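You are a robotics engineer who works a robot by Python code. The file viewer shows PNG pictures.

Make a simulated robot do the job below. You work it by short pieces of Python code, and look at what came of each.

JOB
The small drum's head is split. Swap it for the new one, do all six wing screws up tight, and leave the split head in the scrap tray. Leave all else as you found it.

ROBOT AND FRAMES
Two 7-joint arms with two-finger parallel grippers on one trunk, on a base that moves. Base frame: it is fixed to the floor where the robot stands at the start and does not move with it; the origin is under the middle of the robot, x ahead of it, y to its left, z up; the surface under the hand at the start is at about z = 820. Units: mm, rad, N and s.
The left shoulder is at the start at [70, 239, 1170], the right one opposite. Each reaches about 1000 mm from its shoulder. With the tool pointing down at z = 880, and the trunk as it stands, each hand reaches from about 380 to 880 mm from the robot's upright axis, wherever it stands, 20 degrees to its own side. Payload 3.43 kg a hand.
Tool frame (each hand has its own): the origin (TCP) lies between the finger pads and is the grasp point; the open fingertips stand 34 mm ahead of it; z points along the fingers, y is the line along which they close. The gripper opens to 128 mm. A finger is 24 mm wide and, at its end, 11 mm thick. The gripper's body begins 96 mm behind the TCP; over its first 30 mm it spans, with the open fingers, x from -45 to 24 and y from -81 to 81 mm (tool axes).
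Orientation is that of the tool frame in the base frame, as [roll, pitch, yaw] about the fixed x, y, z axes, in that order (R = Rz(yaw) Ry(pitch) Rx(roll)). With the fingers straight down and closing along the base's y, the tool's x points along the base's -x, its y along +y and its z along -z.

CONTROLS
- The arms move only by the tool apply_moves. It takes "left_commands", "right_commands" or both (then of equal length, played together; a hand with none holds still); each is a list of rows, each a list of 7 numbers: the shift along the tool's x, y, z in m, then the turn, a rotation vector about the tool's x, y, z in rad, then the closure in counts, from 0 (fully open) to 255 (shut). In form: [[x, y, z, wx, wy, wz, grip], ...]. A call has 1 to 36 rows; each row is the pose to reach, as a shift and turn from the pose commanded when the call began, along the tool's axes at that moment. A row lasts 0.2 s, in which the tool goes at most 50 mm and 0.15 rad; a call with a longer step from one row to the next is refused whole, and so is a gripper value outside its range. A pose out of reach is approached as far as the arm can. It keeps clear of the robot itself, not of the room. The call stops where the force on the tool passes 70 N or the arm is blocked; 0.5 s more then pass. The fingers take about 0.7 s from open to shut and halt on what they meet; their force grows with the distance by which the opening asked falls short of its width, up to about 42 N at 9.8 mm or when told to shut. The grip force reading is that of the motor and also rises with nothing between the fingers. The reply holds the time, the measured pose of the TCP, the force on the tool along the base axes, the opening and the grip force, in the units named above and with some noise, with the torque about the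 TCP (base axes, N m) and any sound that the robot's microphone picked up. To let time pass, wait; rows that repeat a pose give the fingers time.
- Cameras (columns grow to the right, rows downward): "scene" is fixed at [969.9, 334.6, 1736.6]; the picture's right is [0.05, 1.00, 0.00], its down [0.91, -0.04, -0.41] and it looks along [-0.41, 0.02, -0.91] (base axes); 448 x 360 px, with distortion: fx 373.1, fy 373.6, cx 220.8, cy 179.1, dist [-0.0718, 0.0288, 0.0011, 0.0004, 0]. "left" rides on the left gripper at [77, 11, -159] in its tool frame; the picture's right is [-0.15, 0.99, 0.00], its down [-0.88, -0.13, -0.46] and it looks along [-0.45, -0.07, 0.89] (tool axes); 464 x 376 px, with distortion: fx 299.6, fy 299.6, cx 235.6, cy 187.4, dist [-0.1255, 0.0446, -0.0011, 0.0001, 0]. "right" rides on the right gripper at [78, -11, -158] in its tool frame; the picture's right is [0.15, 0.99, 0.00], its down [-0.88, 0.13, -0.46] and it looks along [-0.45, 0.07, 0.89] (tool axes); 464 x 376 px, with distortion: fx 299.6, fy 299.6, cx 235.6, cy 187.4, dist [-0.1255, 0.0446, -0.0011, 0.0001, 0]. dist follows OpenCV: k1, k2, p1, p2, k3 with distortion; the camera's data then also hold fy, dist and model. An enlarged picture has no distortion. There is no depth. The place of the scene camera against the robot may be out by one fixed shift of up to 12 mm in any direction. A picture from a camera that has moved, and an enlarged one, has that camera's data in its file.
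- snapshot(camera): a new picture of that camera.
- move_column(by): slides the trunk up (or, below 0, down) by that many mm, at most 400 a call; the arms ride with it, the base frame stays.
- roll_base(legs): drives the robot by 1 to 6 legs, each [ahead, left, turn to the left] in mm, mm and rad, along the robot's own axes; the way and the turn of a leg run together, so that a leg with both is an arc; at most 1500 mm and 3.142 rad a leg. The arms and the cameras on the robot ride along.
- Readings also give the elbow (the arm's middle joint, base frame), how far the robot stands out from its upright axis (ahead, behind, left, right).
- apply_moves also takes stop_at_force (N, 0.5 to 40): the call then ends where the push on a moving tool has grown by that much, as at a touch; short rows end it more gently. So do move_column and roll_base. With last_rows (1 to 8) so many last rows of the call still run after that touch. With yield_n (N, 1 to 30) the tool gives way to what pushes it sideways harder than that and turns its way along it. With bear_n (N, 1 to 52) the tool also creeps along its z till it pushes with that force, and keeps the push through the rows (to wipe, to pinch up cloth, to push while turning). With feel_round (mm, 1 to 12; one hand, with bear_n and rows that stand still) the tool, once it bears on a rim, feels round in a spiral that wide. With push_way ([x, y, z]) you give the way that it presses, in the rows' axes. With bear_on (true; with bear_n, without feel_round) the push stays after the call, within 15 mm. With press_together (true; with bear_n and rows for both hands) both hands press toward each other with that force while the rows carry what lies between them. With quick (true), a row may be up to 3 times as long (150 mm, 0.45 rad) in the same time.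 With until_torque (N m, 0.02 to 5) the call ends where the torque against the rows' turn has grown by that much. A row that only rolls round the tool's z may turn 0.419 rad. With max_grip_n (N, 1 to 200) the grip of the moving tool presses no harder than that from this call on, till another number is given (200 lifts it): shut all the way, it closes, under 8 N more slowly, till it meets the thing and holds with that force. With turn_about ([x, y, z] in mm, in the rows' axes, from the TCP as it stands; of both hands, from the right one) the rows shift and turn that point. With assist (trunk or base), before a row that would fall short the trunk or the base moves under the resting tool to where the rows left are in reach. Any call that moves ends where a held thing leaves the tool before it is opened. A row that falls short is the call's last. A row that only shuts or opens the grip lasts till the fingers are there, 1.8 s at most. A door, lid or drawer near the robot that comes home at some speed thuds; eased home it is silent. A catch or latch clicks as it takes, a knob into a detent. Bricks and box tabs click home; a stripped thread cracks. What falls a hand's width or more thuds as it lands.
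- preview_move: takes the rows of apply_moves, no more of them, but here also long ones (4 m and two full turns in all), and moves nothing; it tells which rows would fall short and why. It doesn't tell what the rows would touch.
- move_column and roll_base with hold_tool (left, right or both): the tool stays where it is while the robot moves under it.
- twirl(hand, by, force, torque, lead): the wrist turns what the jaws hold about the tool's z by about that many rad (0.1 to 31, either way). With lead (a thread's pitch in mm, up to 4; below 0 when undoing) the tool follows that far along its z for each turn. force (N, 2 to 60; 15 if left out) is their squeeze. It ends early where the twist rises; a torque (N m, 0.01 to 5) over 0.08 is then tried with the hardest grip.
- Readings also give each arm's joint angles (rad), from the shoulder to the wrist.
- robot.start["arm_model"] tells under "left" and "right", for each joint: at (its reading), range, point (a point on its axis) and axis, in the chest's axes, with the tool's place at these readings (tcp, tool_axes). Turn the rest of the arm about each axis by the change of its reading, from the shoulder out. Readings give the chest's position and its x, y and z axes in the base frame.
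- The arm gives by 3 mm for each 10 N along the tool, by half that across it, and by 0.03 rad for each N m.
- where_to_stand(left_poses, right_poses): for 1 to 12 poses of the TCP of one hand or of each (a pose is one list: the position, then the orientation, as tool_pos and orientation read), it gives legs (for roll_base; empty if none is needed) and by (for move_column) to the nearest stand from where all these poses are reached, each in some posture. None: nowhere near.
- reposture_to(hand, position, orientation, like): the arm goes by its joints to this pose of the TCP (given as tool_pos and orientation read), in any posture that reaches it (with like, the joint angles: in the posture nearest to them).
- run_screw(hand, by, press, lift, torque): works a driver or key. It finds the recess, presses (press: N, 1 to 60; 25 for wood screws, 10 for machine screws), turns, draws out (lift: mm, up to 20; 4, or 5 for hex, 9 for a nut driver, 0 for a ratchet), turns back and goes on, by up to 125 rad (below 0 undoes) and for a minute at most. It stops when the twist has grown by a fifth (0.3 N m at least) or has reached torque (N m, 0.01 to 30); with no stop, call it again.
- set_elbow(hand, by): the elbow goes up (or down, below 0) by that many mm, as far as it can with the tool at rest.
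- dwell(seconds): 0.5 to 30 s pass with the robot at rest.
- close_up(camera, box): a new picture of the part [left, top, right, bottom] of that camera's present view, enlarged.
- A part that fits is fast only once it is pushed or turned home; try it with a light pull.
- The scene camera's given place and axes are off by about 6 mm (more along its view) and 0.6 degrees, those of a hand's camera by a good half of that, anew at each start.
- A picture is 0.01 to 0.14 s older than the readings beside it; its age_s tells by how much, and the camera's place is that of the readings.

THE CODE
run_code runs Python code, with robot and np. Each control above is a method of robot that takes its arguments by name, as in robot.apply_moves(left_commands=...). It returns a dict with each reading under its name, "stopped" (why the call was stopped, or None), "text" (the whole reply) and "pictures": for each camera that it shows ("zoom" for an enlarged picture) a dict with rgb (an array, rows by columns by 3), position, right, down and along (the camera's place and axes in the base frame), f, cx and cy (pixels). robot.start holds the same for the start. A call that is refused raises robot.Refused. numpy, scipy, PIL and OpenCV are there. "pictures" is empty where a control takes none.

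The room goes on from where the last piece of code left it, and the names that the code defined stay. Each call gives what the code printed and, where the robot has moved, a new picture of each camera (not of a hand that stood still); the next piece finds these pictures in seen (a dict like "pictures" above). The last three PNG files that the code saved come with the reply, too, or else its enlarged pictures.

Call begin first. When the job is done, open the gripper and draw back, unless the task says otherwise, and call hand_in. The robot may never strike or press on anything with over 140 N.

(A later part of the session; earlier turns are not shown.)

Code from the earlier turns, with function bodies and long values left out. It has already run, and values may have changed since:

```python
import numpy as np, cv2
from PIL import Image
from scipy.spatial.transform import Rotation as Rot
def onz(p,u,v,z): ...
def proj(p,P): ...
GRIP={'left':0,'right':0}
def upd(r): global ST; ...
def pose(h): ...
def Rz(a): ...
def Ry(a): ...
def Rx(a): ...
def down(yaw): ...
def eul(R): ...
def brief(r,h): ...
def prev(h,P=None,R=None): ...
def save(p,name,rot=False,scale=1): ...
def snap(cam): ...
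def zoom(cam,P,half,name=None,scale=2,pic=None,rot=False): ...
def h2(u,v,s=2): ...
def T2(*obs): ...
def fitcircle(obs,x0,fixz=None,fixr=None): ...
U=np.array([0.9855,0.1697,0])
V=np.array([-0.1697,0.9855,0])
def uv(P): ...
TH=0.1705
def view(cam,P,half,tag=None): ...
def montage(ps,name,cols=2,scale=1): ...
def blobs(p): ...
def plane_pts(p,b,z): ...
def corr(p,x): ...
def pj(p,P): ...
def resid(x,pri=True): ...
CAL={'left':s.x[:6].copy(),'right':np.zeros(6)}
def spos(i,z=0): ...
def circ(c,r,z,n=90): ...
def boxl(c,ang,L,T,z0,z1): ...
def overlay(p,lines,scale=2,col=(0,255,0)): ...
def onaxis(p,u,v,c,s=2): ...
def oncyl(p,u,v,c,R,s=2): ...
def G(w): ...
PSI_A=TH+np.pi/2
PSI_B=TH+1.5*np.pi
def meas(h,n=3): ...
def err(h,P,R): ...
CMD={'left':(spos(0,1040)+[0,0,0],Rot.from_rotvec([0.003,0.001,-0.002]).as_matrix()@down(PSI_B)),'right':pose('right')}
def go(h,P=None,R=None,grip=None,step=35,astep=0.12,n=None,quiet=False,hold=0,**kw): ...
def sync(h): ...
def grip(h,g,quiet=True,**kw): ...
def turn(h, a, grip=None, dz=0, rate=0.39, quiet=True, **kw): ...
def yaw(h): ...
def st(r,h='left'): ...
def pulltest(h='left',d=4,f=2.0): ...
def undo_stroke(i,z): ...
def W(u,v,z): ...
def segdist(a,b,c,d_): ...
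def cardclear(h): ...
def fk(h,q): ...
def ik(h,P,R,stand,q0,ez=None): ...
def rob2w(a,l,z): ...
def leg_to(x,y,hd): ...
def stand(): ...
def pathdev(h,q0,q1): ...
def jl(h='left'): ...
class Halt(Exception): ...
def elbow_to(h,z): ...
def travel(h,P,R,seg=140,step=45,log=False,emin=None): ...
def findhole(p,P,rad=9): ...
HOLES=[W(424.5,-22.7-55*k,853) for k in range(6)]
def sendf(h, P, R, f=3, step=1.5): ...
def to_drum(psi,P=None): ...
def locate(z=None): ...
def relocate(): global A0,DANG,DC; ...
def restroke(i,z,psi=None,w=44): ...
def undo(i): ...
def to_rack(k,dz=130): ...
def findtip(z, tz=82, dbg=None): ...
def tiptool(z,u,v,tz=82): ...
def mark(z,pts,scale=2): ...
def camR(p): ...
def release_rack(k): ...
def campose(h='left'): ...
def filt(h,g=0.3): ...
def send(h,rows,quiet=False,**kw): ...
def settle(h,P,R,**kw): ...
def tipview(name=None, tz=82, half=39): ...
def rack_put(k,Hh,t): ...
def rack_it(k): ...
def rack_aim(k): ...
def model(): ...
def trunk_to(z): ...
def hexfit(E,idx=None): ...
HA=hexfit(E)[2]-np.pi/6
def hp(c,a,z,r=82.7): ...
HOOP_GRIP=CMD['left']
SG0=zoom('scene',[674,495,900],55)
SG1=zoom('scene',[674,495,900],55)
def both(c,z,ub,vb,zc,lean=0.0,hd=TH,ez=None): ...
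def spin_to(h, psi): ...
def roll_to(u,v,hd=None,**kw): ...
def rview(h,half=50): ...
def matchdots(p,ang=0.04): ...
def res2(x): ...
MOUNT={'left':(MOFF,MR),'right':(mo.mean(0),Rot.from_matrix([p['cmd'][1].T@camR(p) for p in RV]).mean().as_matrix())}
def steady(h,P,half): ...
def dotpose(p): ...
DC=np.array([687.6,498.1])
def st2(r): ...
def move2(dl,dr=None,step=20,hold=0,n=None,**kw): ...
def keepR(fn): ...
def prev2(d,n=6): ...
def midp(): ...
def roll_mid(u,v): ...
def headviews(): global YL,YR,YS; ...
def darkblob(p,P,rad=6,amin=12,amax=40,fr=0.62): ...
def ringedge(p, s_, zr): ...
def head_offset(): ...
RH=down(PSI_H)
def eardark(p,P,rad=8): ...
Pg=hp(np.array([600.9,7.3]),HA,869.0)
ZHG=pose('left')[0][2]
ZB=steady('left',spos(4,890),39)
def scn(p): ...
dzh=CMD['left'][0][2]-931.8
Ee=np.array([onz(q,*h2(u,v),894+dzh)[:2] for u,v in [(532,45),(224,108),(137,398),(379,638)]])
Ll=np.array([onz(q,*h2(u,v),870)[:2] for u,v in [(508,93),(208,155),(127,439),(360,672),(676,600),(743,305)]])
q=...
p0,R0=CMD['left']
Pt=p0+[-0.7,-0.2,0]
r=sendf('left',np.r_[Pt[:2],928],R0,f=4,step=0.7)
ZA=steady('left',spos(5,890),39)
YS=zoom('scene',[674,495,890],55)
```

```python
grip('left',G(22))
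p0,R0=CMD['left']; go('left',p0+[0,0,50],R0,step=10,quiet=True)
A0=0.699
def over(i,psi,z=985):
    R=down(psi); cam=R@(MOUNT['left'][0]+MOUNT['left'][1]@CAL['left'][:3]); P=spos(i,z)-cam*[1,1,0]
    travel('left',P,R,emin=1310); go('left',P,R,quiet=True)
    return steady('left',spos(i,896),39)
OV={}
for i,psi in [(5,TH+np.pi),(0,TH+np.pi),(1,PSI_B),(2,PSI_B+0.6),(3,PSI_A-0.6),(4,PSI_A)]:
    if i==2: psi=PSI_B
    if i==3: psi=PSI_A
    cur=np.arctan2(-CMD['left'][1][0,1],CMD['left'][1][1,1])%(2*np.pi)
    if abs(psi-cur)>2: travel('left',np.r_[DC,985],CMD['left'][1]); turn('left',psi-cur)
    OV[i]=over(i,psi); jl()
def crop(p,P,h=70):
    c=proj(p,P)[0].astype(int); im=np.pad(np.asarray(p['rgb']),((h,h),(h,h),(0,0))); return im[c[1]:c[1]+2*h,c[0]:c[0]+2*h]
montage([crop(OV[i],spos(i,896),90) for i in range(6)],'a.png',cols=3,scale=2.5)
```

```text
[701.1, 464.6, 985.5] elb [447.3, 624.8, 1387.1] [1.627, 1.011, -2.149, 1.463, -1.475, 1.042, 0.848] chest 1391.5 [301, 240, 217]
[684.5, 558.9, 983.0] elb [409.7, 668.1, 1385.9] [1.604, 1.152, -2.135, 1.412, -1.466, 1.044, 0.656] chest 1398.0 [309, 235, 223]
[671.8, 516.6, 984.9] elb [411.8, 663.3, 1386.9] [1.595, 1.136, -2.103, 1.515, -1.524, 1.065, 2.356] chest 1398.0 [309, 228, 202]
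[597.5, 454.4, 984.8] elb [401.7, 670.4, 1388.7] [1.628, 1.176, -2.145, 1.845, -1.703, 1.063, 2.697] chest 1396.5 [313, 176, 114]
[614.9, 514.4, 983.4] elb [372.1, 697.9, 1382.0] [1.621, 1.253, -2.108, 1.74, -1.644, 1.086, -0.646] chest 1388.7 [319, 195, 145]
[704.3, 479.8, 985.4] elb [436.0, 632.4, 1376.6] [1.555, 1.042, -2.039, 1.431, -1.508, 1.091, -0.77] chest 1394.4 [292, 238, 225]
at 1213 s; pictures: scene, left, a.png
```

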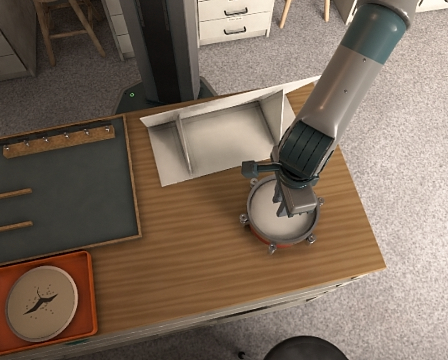

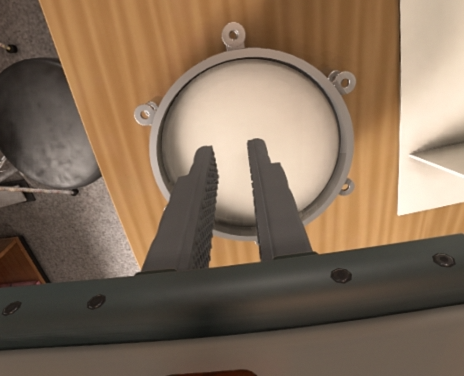

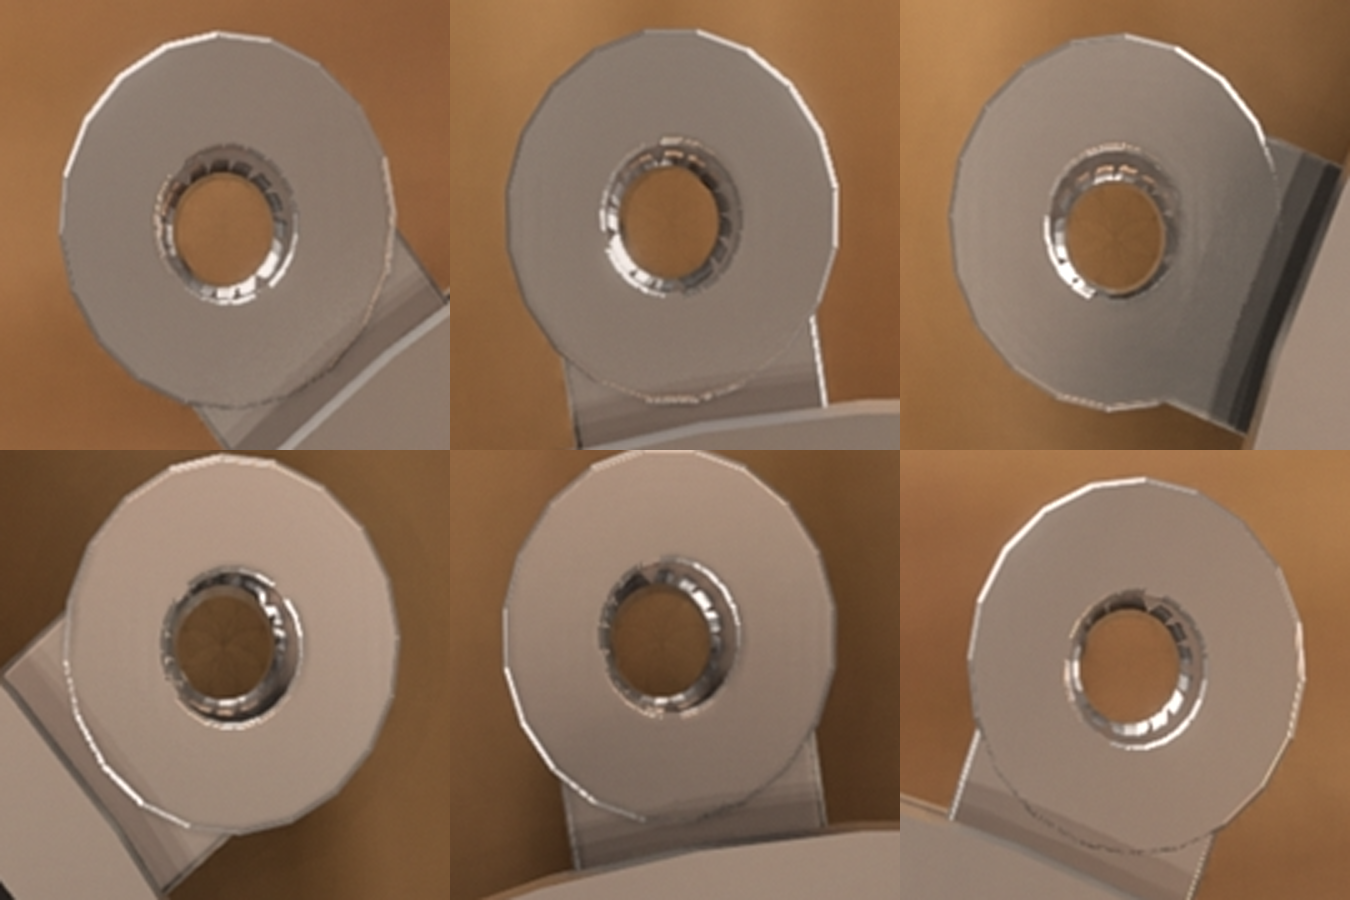

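```python
def earc(p,i):
    # centre of the ear's hole as read in the crops above
    c=proj(p,spos(i,896))[0].astype(int); u,v=[(227,223),(672-450,217),(1114-900,222),(231,647-450),(670-450,636-450),(1136-900,669-450)][i]
    return onz(p,c[0]-90+(u+.5)/2.5-.5,c[1]-90+(v+.5)/2.5-.5,896)[:2]
EE=np.array([earc(OV[i],i) for i in range(6)]); print(hexfit(EE))
DC=hexfit(EE)[0]; A0=hexfit(EE)[2]; RS=96.0
to_rack(1,dz=150)
turn('left',np.pi/2); grip('left',G(60))
RK=[]
for k in range(6):
    P=HOLES[k]+[0,0,125]-15*U
    travel('left',P,down(TH+np.pi),emin=1290); go('left',P,down(TH+np.pi),quiet=True)
    RK.append(steady('left',HOLES[k]+[0,0,25],39))
jl()
montage([overlay(RK[k],boxl(HOLES[k],TH+np.pi/2,30,6,882,894)+[circ(HOLES[k],3.4,853,20)],scale=1) for k in range(6)],'a.png',cols=3,scale=1.3)
```

```text
(array([687.583, 497.589]), np.float64(96.52244461999467), np.float64(0.7004277488674102), array([0.311, 0.146, 0.656, 0.462, 0.654, 0.461]))
[454.5, -223.9, 978.5] elb [457.9, 104.4, 1309.4] [1.393, -0.286, -1.84, 1.115, -1.632, 1.299, 1.861] chest 1387.8 [253, 253, 427]
at 1234 s; pictures: scene, left, a.png
```

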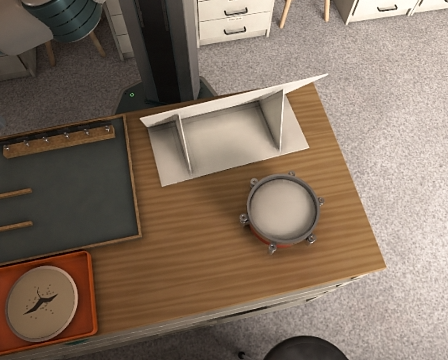

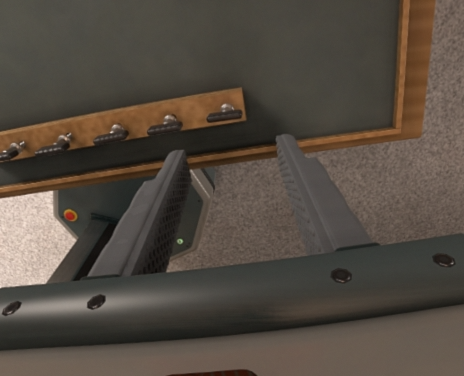

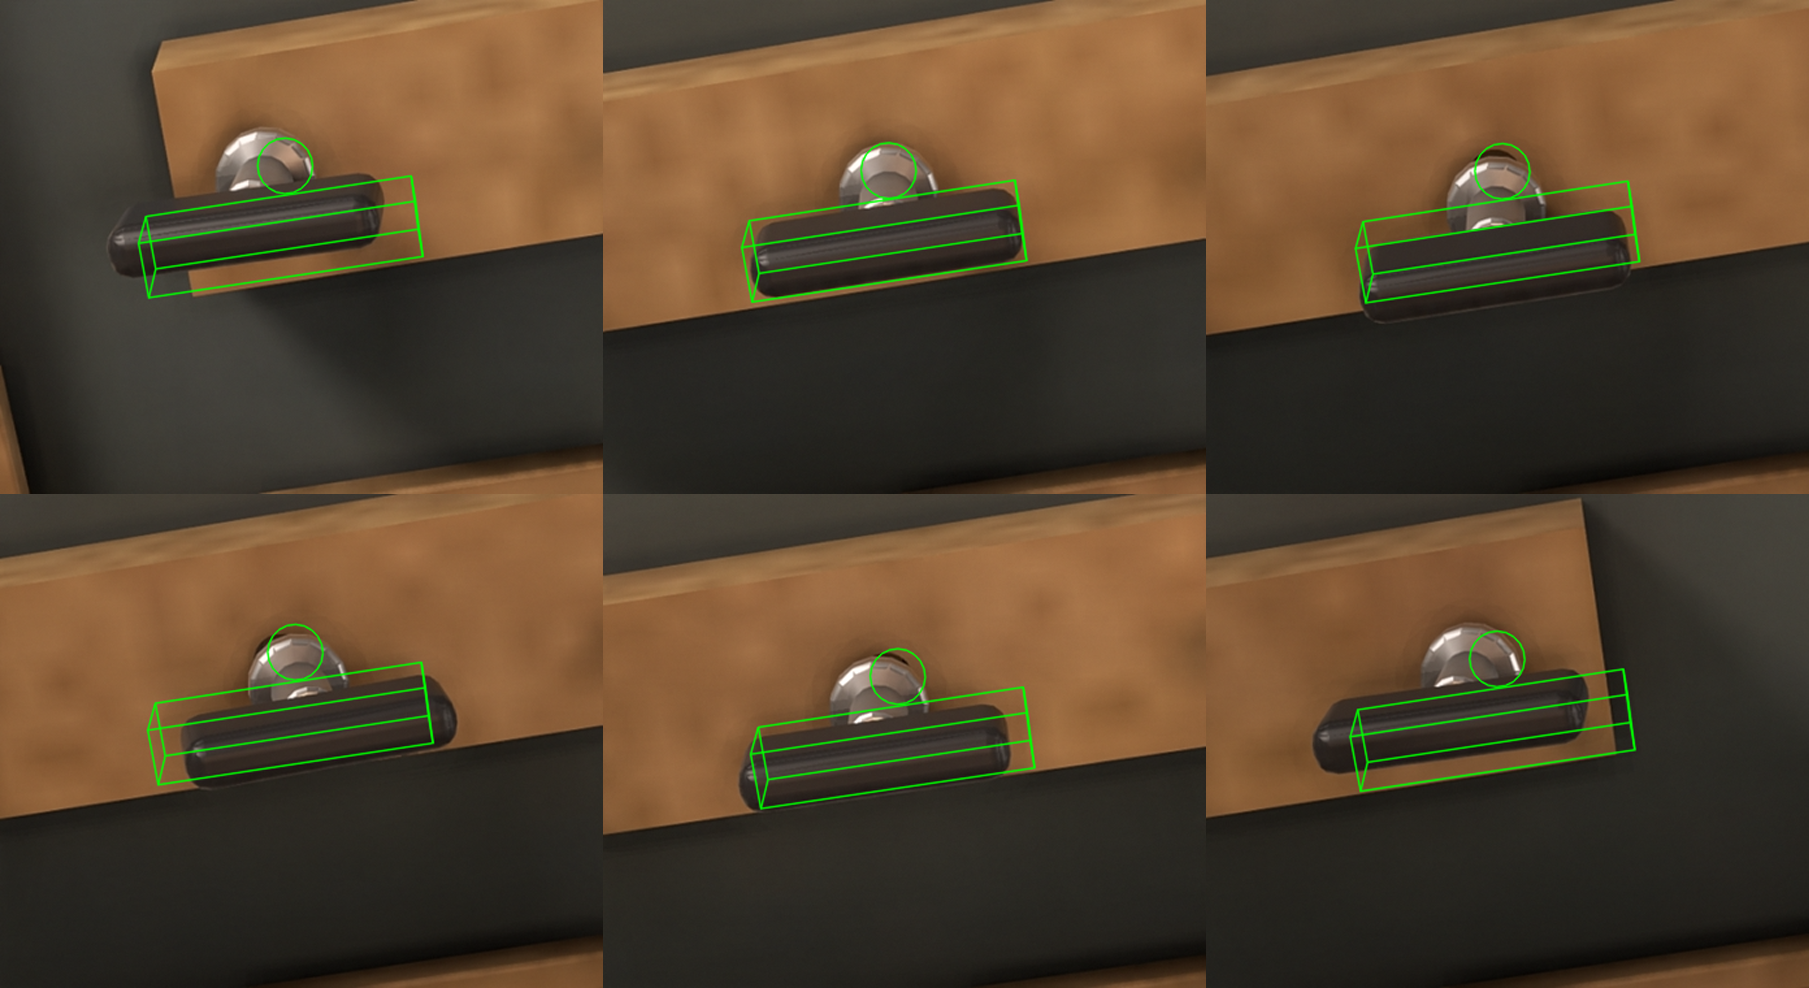

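```python
wc=[(246,224),(886,243),(1496,266),(320,733),(875,757),(1450,722)]; cc=[(265,175),(888,190),(1496,204),(297,682),(879,704),(1473,671)]
WING=[];LEAN=[]
for k in range(6):
    ox,oy=(k%3)*603,(k//3)*494
    w=onz(RK[k],*h2(wc[k][0]-ox,wc[k][1]-oy,1.3),889); c=onz(RK[k],*h2(cc[k][0]-ox,cc[k][1]-oy,1.3),865)
    WING.append(w); LEAN.append(((w-c)@V)/24); print(k,uv(w-HOLES[k]),uv(c-HOLES[k]),np.degrees([((w-c)@U)/24,LEAN[-1]]))
def wingend(z,tz=82):
    im=np.asarray(z['rgb']).astype(float); c=proj(z,z['tcp']+z['R']@np.array([15,0,31.]))[0]
    return c
def pick(k):
    a=float(np.clip(LEAN[k],-0.08,0.08)); Rt=Rot.from_rotvec(-a*U).as_matrix()@down(PSI_A)   # top of the tool leans toward +v for a>0
    wv=WING[k]@V; wu=0.5*(WING[k]@U+HOLES[k]@U)
    P=W(wu,wv,885.3)-Rt[:,2]*27.8
    cur=np.arctan2(-CMD['left'][1][0,1],CMD['left'][1][1,1])%(2*np.pi)
    if abs(cur-PSI_A)>0.3: turn('left',PSI_A-cur)
    grip('left',G(26))
    travel('left',P-Rt[:,2]*60,Rt,emin=1310); go('left',P-Rt[:,2]*25,Rt,quiet=True,step=15)
    r=sendf('left',P,Rt,f=3,step=2.5)
    if r['stopped']: st(r); raise Halt('touch')
    r=grip('left',255); st(r); jl()
    if not 3.5<r['left_grip_width']<7: raise Halt('grip')
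    r=sendf('left',P-Rt[:,2]*30,Rt,f=6,step=3); st(r)
    if r['stopped']: raise Halt('snag')
    go('left',HOLES[k]+[0,0,114],down(PSI_A),quiet=True,step=15); go('left',HOLES[k]+[0,0,114],down(PSI_A),quiet=True)
    z=tipview(); u,v=findtip(z); t=tiptool(z,u,v); print('tip',t,(u,v))
    return z,t,(u,v)
z,TIP,pt=pick(5)
Image.fromarray(mark(z,[pt,wingend(z)])).save('a.png')
```

```text
0 [ 2.075  3.54  36.   ] [ 1.815  1.936 12.   ] [0.622 3.828]
1 [-0.119 -0.141 36.   ] [ 0.256 -0.155 12.   ] [-0.895  0.034]
2 [-2.476  0.608 36.   ] [-1.188  0.755 12.   ] [-3.075 -0.35 ]
3 [-1.393 -3.014 36.   ] [-0.965 -0.257 12.   ] [-1.022 -6.583]
4 [-0.582  2.102 36.   ] [-0.342  2.103 12.   ] [-0.573 -0.003]
5 [ 1.703  4.474 36.   ] [ 1.558  2.46  12.   ] [0.348 4.807]
  t1241 yaw 1.741 [468.2, -215.1, 914.3] F [-0.5, -0.3, 0.9] T [0.01, 0.03, -0.04] w 4.6 elb 1271.9  []
[468.2, -215.1, 914.3] elb [464.8, 121.0, 1271.9] [1.306, -0.243, -1.904, 1.1, -1.712, 1.138, 0.272] chest 1387.6 [213, 213, 401]
  t1244 yaw 1.743 [468.5, -211.3, 943.5] F [0.3, 0.5, -0.6] T [0.0, 0.0, -0.02] w 4.6 elb 1298.2  []
tip [-0.812  0.542 82.   ] (np.float64(211.39243027888446), np.float64(169.5))
at 1246 s; pictures: scene, left, a.png
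```

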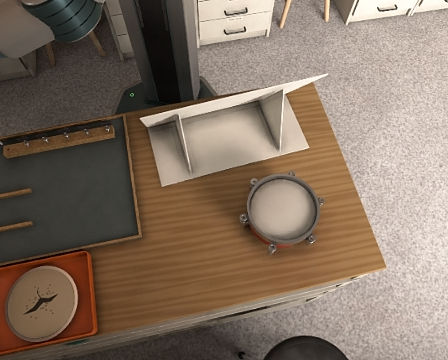

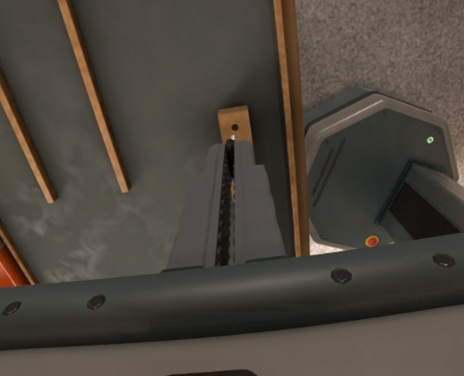

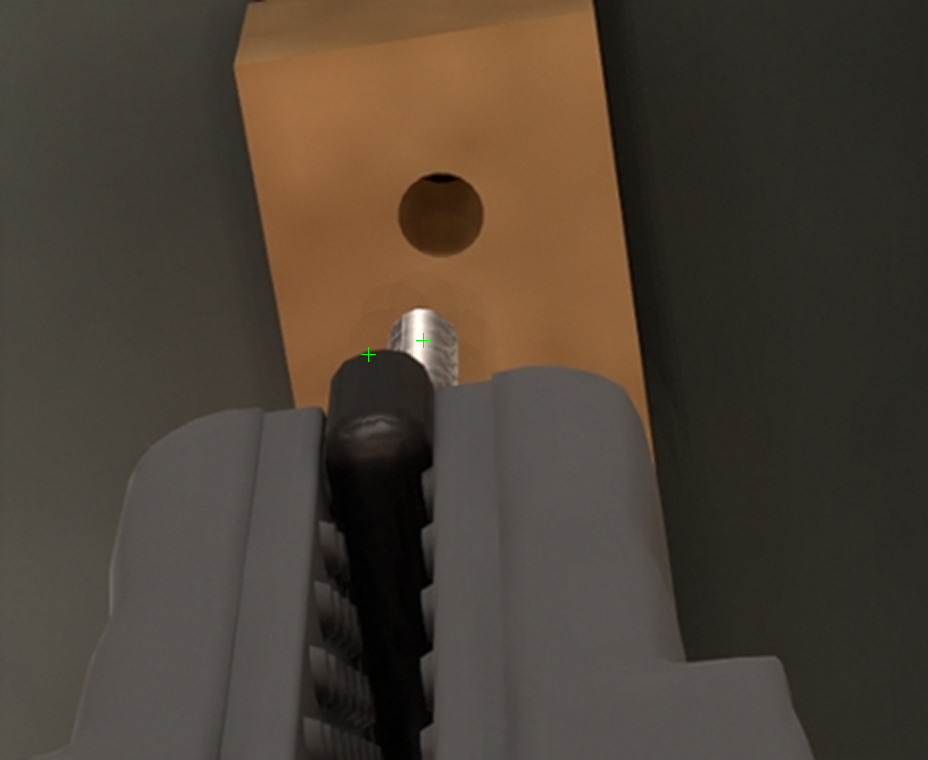

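```python
from scipy.ndimage import map_coordinates
def findear(p,i,z=896.,rng=4.0):
    im=cv2.GaussianBlur(np.asarray(p['rgb']).astype(np.float32),(0,0),1.0)
    a=np.linspace(0,2*np.pi,72,endpoint=False); ai=A0+i*np.pi/3
    outer=np.cos(a-ai)>-0.55; e=np.stack([np.cos(a),np.sin(a),0*a],1)
    def samp(P): 
        q=pj(p,P); return np.stack([map_coordinates(im[...,c],[q[:,1],q[:,0]],order=1,mode='nearest') for c in range(3)],1)
    def score(c):
        s=0
        for R,m,w in ((9.2,outer,1.0),(3.9,np.ones(72,bool),1.0)):
            d=np.linalg.norm(samp(c+e[m]*(R+0.25))-samp(c+e[m]*(R-0.25)),axis=1); s+=w*np.mean(np.sqrt(np.minimum(d,60)))
        return s
    c0=spos(i,z); best=max(((score(c0+[x,y,0]),x,y) for x in np.arange(-rng,rng+.01,0.4) for y in np.arange(-rng,rng+.01,0.4)))
    best=max(((score(c0+[x,y,0]),x,y) for x in best[1]+np.arange(-.4,.41,0.1) for y in best[2]+np.arange(-.4,.41,0.1)))
    return c0+[best[1],best[2],0],best[0]
def carry_to(i):
    to_drum(PSI_A+0.6,W(770,300,1060))
    cur=np.arctan2(-CMD['left'][1][0,1],CMD['left'][1][1,1])%(2*np.pi)
    turn('left',PSI_B-cur)
    travel('left',spos(i,1020),down(PSI_B),emin=1330); jl()
    for zz in (1010,1008,1008): go('left',spos(i,zz),down(PSI_B),quiet=True)
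    z=tipview(); Ec,sc=findear(z,i); print('ear off',Ec-spos(i,896),sc)
    Image.fromarray(overlay(z,[circ(Ec,9.2,896,40),circ(Ec,3.9,896,30),circ(Ec,7,872,30),z['tcp']+(z['R']@(circ(TIP,2.5,82,20)).T).T])).save('a.png')
    return Ec
Ec=carry_to(5)
```

```text
[775.9, 465.3, 1019.2] elb [482.9, 579.4, 1392.7] [1.642, 0.874, -2.129, 1.152, -1.306, 1.131, 2.21] chest 1389.6 [306, 285, 291]
ear off [0. 1. 0.] 13.503696
at 1264 s; pictures: scene, left, a.png
```

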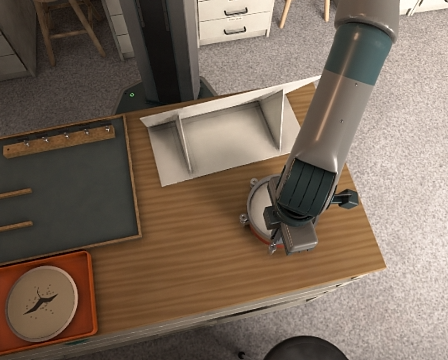

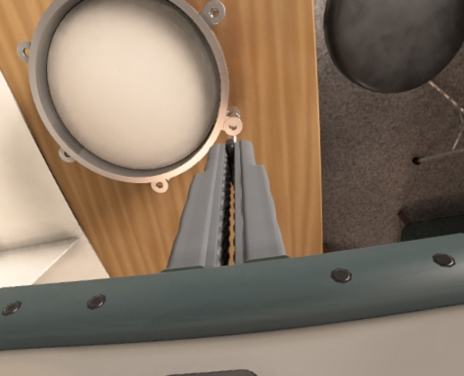

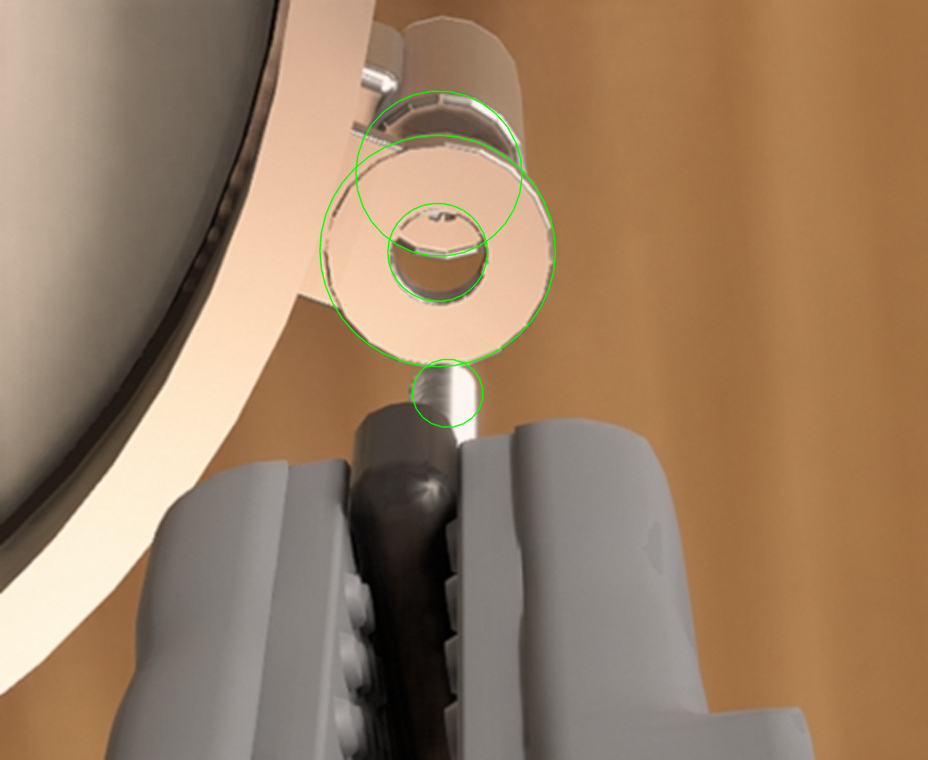

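```python
def insert(Ec,t):
    Rr=CMD['left'][1]; T=Ec-Rr@t
    sendf('left',T+[0,0,6],Rr,f=3,step=4)
    r=sendf('left',T+[0,0,-14],Rr,f=3,step=1.5); st(r)
    if r['stopped']: raise Halt('stopped at the ear')
    r=sendf('left',T+[0,0,-34],Rr,f=3,step=0.8); st(r)
    return r
r=insert(Ec,TIP)
print(CMD['left'][0], meas('left',1)[2:4])
YS=zoom('scene',spos(5,885)-[13.8,2.6,-3],38,'a.png')
```

```text
t1269 yaw 4.879 [776.0, 465.3, 964.1] F [-1.2, -0.2, -0.1] T [0.03, 0.02, 0.01] w 4.6 elb 1360.1  []
  t1274 yaw 4.880 [777.8, 466.6, 951.7] F [0.5, -0.3, 0.4] T [0.25, 0.02, -0.01] w 4.6 elb 1351.4 stopped in row 19 (left hand): the force on the tool changed []
[777.158 466.665 951.7  ] (array([2.3, 1.8, 0.6]), array([0.26, 0.01, 0.02]))
at 1274 s; pictures: scene, left, a.png
```

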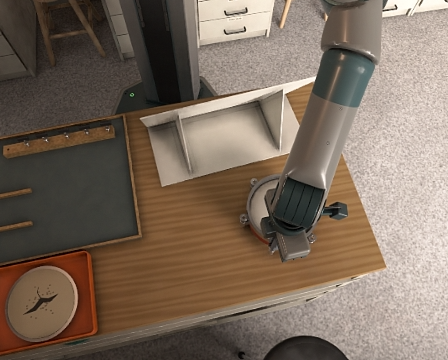

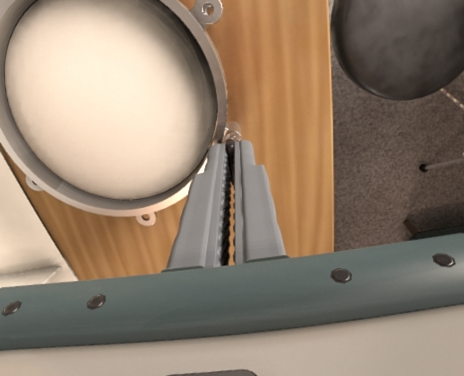

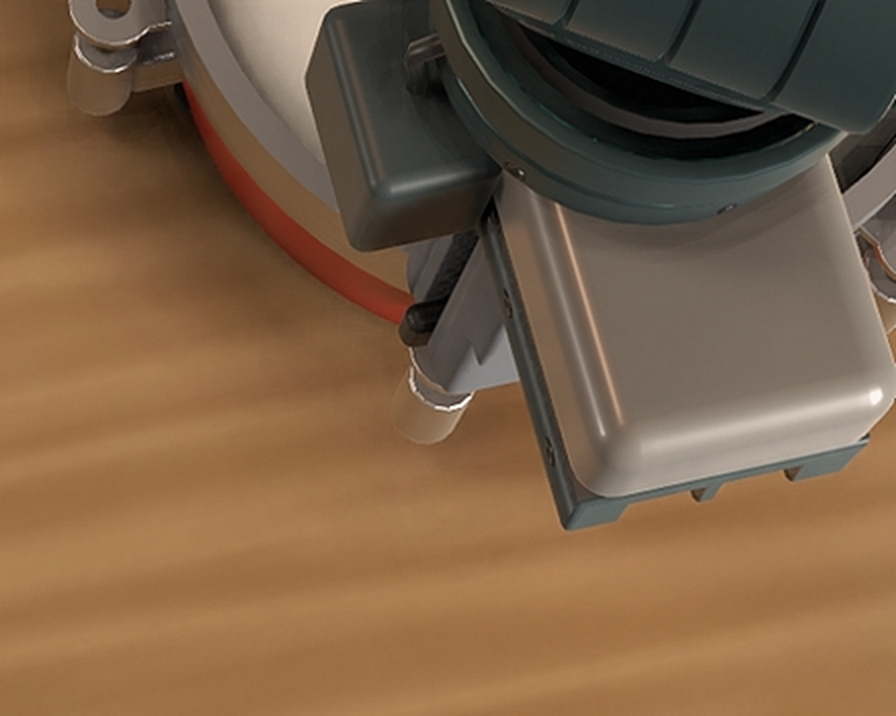

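```python
def cw(a,dz=-0.5,rate=0.3,ut=0.15,pre=0.0):
    h='left'; n=max(1,int(np.ceil(a/rate))); y0=yaw(h); p0,R0=CMD[h]
    rows=[[0,0,(pre-dz*(j+1)/n)/1000,0,0,float(a*(j+1)/n),float(GRIP[h])] for j in range(n)]
    r=upd(robot.apply_moves(left_commands=rows,until_torque=ut))
    if r['stopped']:
        d=(y0-yaw(h)+0.3)%(2*np.pi)-0.3
    else: d=a
    CMD[h]=(p0+R0[:,2]*(pre-dz*d/a),R0@Rz(d))
    return r,d
r,d=cw(np.pi,pre=0.6); st(r); print(d)
r=pulltest(d=3,f=2.0); st(r)
```

```text
t1277 yaw 1.743 [777.7, 465.4, 952.3] F [2.0, -2.1, 1.4] T [0.02, 0.0, 0.01] w 4.6 elb 1330.9  []
3.141592653589793
  t1278 yaw 1.741 [777.5, 465.2, 952.4] F [3.6, -1.8, -1.7] T [-0.01, -0.05, 0.03] w 4.6 elb 1333.7 stopped in row 5 (left hand): the force on the tool changed  []
at 1279 s; pictures: scene, left
```

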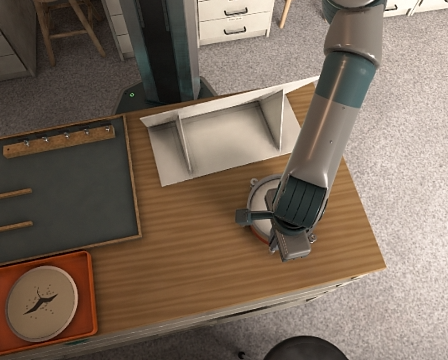

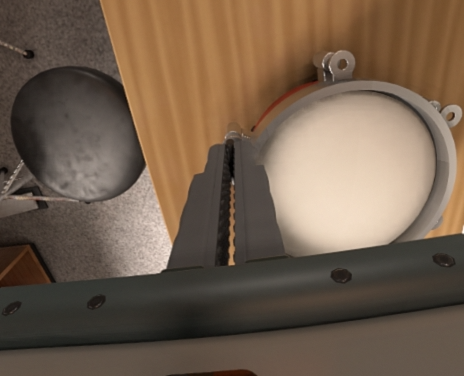

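```python
NT={5:1}; WANG={}
SOFF={i:np.zeros(3) for i in range(6)}
def restroke(i,z,psi,w=44):
    grip('left',G(w))
    p0,R0=CMD['left']; cur=np.arctan2(-R0[0,1],R0[1,1])%(2*np.pi)
    turn('left',psi-cur)
    for _ in range(2): go('left',spos(i,z)+SOFF[i],down(psi),quiet=True,n=1)
def run_in(i,upto):
    while NT[i]<upto:
        restroke(i,951.8-0.4*NT[i],PSI_B)
        r=grip('left',255)
        if not 3.5<r['left_grip_width']<7: st(r); raise Halt('grip')
        r,d=cw(np.pi); NT[i]+=d/np.pi; print(round(NT[i],2),end=''); st(r)
        if r['stopped']: raise Halt('torque')
    r=pulltest(d=3,f=2.0); print('pull',end=''); st(r)
    if not r['stopped']: raise Halt('not engaged')
    WANG[i]=PSI_A
    grip('left',G(30)); p0,R0=CMD['left']; go('left',p0+[0,0,45],down(PSI_A),quiet=True,step=15)
run_in(5,5)
travel('left',spos(5,990)-60*V,down(PSI_A)); go('left',spos(5,990)-60*V,down(PSI_A),quiet=True)
z=steady('left',spos(5,900),39); save(z,'a.png',scale=2)
YS=zoom('scene',[674,495,890],55,'b.png')
```

```text
2.0  t1286 yaw 1.742 [778.4, 466.0, 951.5] F [-0.4, 1.5, 2.8] T [-0.26, -0.07, 0.03] w 4.8 elb 1330.4  []
3.0  t1294 yaw 1.747 [778.8, 464.0, 950.1] F [3.8, -0.7, -0.3] T [-0.24, -0.05, 0.01] w 4.4 elb 1333.2  []
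4.0  t1301 yaw 1.745 [778.1, 465.3, 950.0] F [2.7, 2.1, 1.1] T [0.08, -0.06, 0.02] w 4.7 elb 1327.6  []
5.0  t1309 yaw 1.739 [778.7, 464.6, 951.1] F [0.1, -1.5, 2.5] T [-0.06, -0.01, 0.02] w 4.7 elb 1331.6  []
pull  t1311 yaw 1.739 [778.2, 466.3, 949.7] F [0.9, 1.5, -0.2] T [-0.01, -0.02, 0.03] w 4.7 elb 1331.6 stopped in row 6 (left hand): the force on the tool changed  []
at 1314 s; pictures: scene, left, a.png, b.png
```

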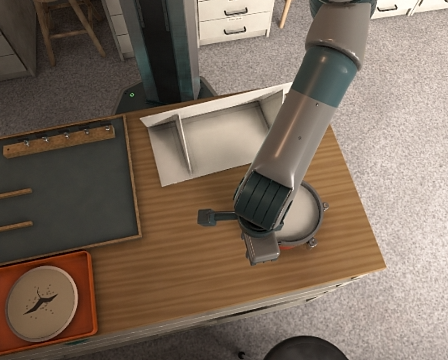

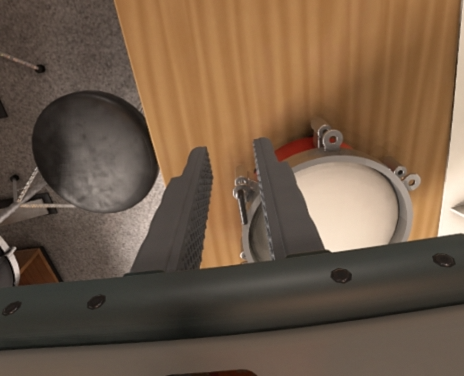

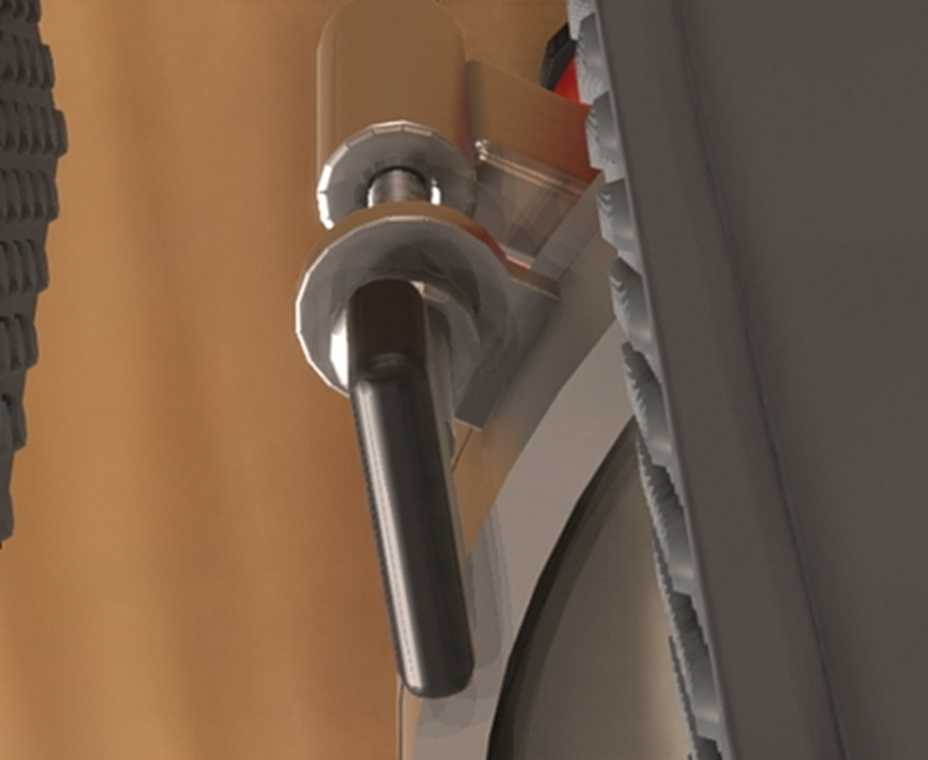

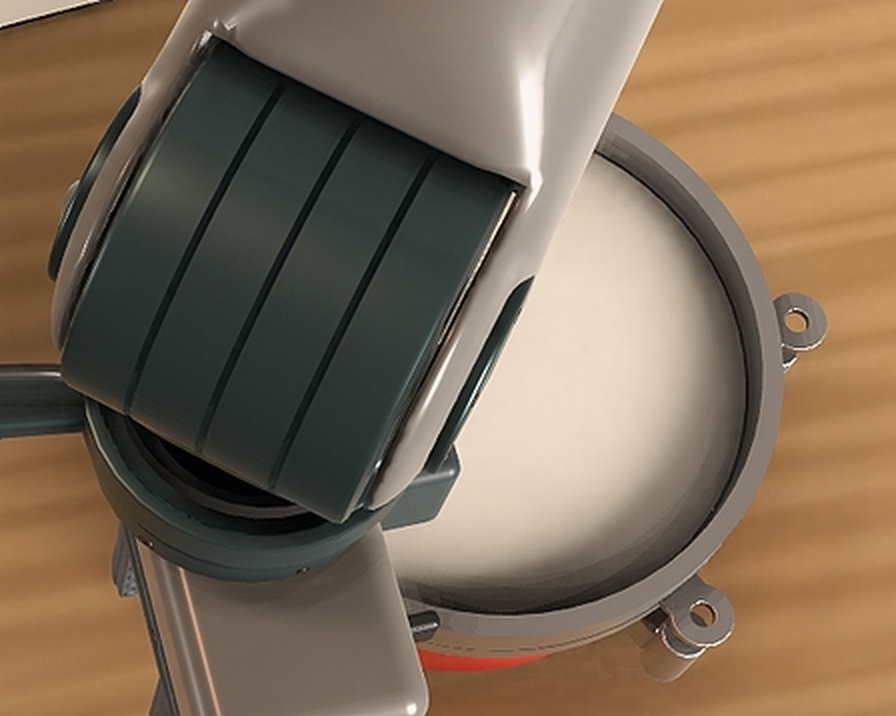

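```python
def locate2(name=None,rng=22):
    global DC,A0
    P=np.r_[DC,1075]-15*U
    grip('left',0)
    travel('left',P,down(TH+np.pi),emin=1320)
    for _ in range(2): go('left',P,down(TH+np.pi),quiet=True)
    p=steady('left',np.r_[DC,900],135)
    im=cv2.GaussianBlur(np.asarray(p['rgb']).astype(np.float32),(0,0),0.7)
    def samp(Q):
        q=pj(p,Q); return np.stack([map_coordinates(im[...,c],[q[:,1],q[:,0]],order=1,mode='nearest') for c in range(3)],1)
    def edge(c,e,R,d=0.5): return np.mean(np.sqrt(np.minimum(np.linalg.norm(samp(c+e*(R+d))-samp(c+e*(R-d)),axis=1),60)))
    a=np.linspace(0,2*np.pi,120,endpoint=False); e=np.stack([np.cos(a),np.sin(a),0*a],1)
    f=lambda x,y,d=0.5: edge(np.array([x,y,910.]),e,86,d)+edge(np.array([x,y,910.]),e,79.7,d)
    _,x,y=max((f(DC[0]+i,DC[1]+j,0.9),DC[0]+i,DC[1]+j) for i in np.arange(-rng,rng+1,1.) for j in np.arange(-rng,rng+1,1.))
    _,x,y=max((f(x+i,y+j),x+i,y+j) for i in np.arange(-1,1.1,.2) for j in np.arange(-1,1.1,.2))
    b=np.linspace(-1.9,1.9,21)
    def g(an):
        s=0
        for i in range(6):
            ai=an+i*np.pi/3; s+=edge(np.array([x+96*np.cos(ai),y+96*np.sin(ai),896]),np.stack([np.cos(ai+b),np.sin(ai+b),0*b],1),9.0)
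        return s
    _,an=max((g(t),t) for t in A0+np.arange(-0.3,0.3,0.003))
    print('drum',round(x,1),round(y,1),round(an,3),'change',np.round([x-DC[0],y-DC[1],an-A0],3))
    DC=np.array([x,y]); A0=an
    if name: Image.fromarray(overlay(p,[circ(DC,86,910),circ(DC,79.7,910)]+[circ(spos(i),9,896,30) for i in range(6)])).save(name)
    return p
p=locate2('a.png')
```

```text
drum 692.8 505.8 0.604 change [ 5.2    8.2   -0.096]
at 1320 s; pictures: scene, left, a.png
```

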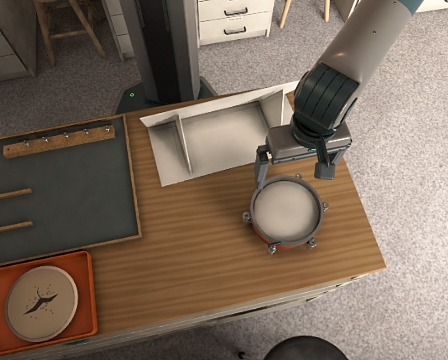

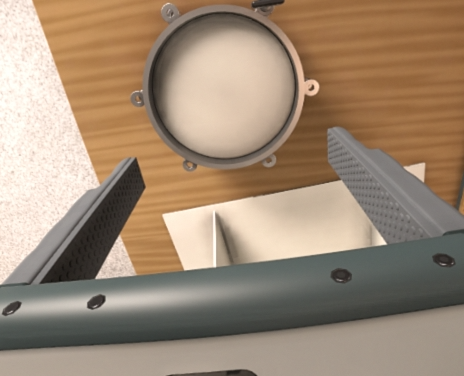

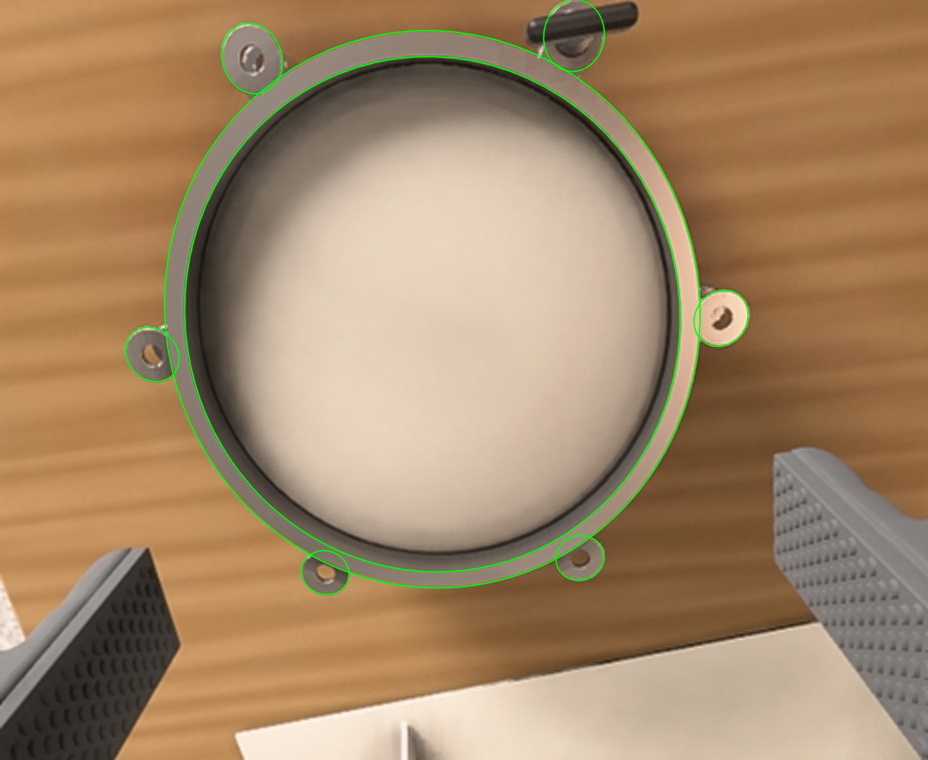

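```python
def fetch(k,name='b.png'):
    global TIP
    grip('left',G(26))
    to_rack(k,dz=150)
    z,TIP,pt=pick(k)
    Image.fromarray(mark(z,[pt,wingend(z)])).save(name)
    if np.linalg.norm(TIP[:2])>4: raise Halt('tip')
fetch(4)
Ec=carry_to(2)
```

```text
t1339 yaw 1.739 [459.9, -164.7, 913.8] F [0.3, 1.1, 0.1] T [0.01, 0.01, 0.01] w 4.7 elb 1297.8  []
[459.9, -164.7, 913.8] elb [479.5, 142.5, 1297.8] [1.388, -0.187, -2.014, 1.258, -1.632, 1.127, 0.356] chest 1386.9 [225, 221, 368]
  t1342 yaw 1.739 [458.6, -164.4, 941.4] F [0.6, 0.1, 0.4] T [0.02, -0.01, 0.02] w 4.7 elb 1314.3  []
tip [ 0.962  0.408 82.   ] (np.float64(208.56), np.float64(160.5))
[606.4, 548.1, 1020.5] elb [339.4, 719.0, 1385.6] [1.778, 1.347, -2.159, 1.775, -1.606, 1.182, 2.417] chest 1377.7 [336, 219, 144]
ear off [-0.6  0.6  0. ] 13.375487
at 1362 s; pictures: scene, left, b.png, a.png
```

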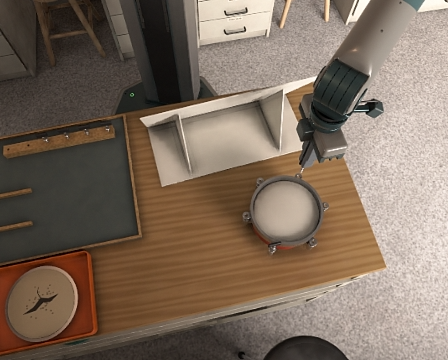

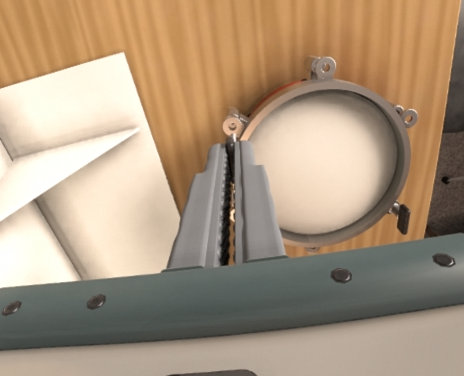

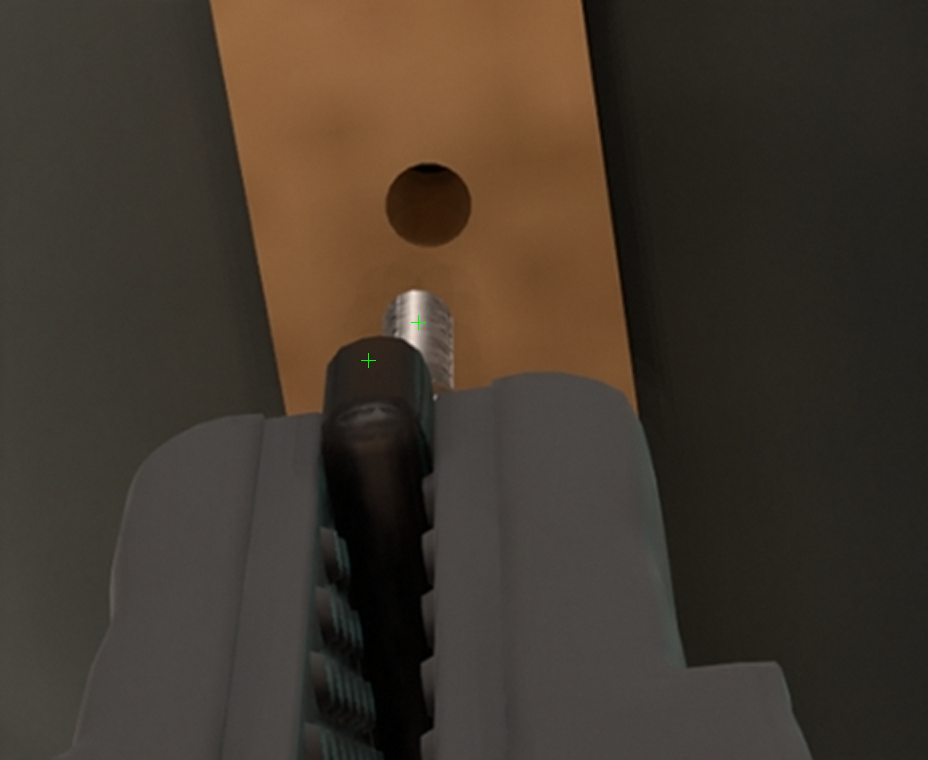

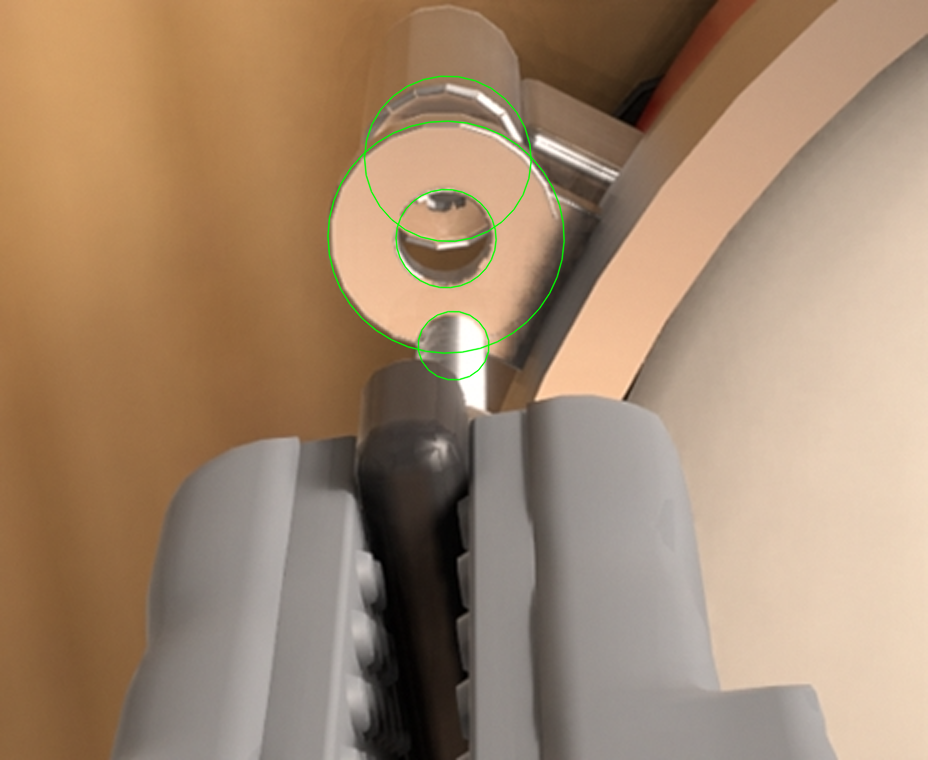

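```python
def start_screw(i,Ec):
    r=insert(Ec,TIP); z=pose('left')[0][2]
    if not r['stopped'] or z>953.3: raise Halt('not in the mouth')
    r=send('left',[[0,0,0,0,0,0,255]]*3,True,max_grip_n=9); st(r); print(r['left_gripper_force'])
    r,d=cw(np.pi,pre=0.8); NT[i]=d/np.pi; st(r)
    if r['stopped']: raise Halt('torque')
def run_in(i,upto):
    while NT[i]<upto-0.01:
        restroke(i,951.8-0.4*NT[i],PSI_B)
        r=grip('left',255,max_grip_n=9)
        if not 3.5<r['left_grip_width']<7.5: st(r); raise Halt('grip')
        r,d=cw(np.pi,pre=0.3); NT[i]+=d/np.pi; print(round(NT[i],2),r['left_gripper_force'],end=''); st(r)
        if r['stopped']: raise Halt('torque')
    r=pulltest(d=3.5,f=2.0); print('pull',end=''); st(r)
    if not r['stopped']: raise Halt('not engaged')
    WANG[i]=PSI_A
    grip('left',G(30),max_grip_n=200); p0,R0=CMD['left']; go('left',p0+[0,0,45],down(PSI_A),quiet=True,step=15)
start_screw(2,Ec)
run_in(2,5)
p=locate2('a.png')
```

```text
t1366 yaw 4.890 [605.2, 546.6, 965.0] F [1.1, 0.2, 0.2] T [0.01, -0.01, 0.0] w 4.7 elb 1365.6  []
  t1370 yaw 4.890 [604.5, 545.3, 952.8] F [-1.2, -0.2, 0.7] T [-0.01, 0.03, 0.02] w 4.7 elb 1362.8 stopped in row 18 (left hand): the force on the tool changed []
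  t1371 yaw 4.890 [604.9, 545.6, 953.0] F [-1.8, 0.5, -2.2] T [0.0, 0.07, -0.03] w 5.4 elb 1362.8  []
10.6
  t1374 yaw 1.744 [604.7, 546.8, 951.4] F [-0.6, 0.3, 2.2] T [0.01, 0.0, 0.05] w 5.4 elb 1358.9  []
2.0 11.0  t1384 yaw 1.748 [604.9, 548.0, 950.7] F [-2.6, 3.2, 1.4] T [0.0, 0.05, 0.02] w 5.3 elb 1361.8  []
3.0 11.0  t1395 yaw 1.745 [605.5, 548.0, 950.2] F [-3.0, 4.7, 3.0] T [0.05, 0.1, 0.02] w 5.3 elb 1363.2  []
4.0 10.6  t1406 yaw 1.743 [606.6, 549.1, 950.6] F [-2.0, 4.8, 3.7] T [0.16, 0.08, 0.02] w 5.2 elb 1360.3  []
5.0 10.2  t1417 yaw 1.743 [605.2, 548.9, 949.2] F [-1.6, 3.5, 4.0] T [0.04, 0.0, 0.02] w 5.6 elb 1356.8  []
pull  t1418 yaw 1.743 [605.1, 548.1, 949.4] F [-2.5, 1.9, 0.5] T [0.07, 0.05, 0.03] w 5.6 elb 1358.4 stopped in row 5 (left hand): the force on the tool changed  []
drum 692.4 506.4 0.607 change [-0.4    0.6    0.003]
at 1425 s; pictures: scene, left, a.png
```

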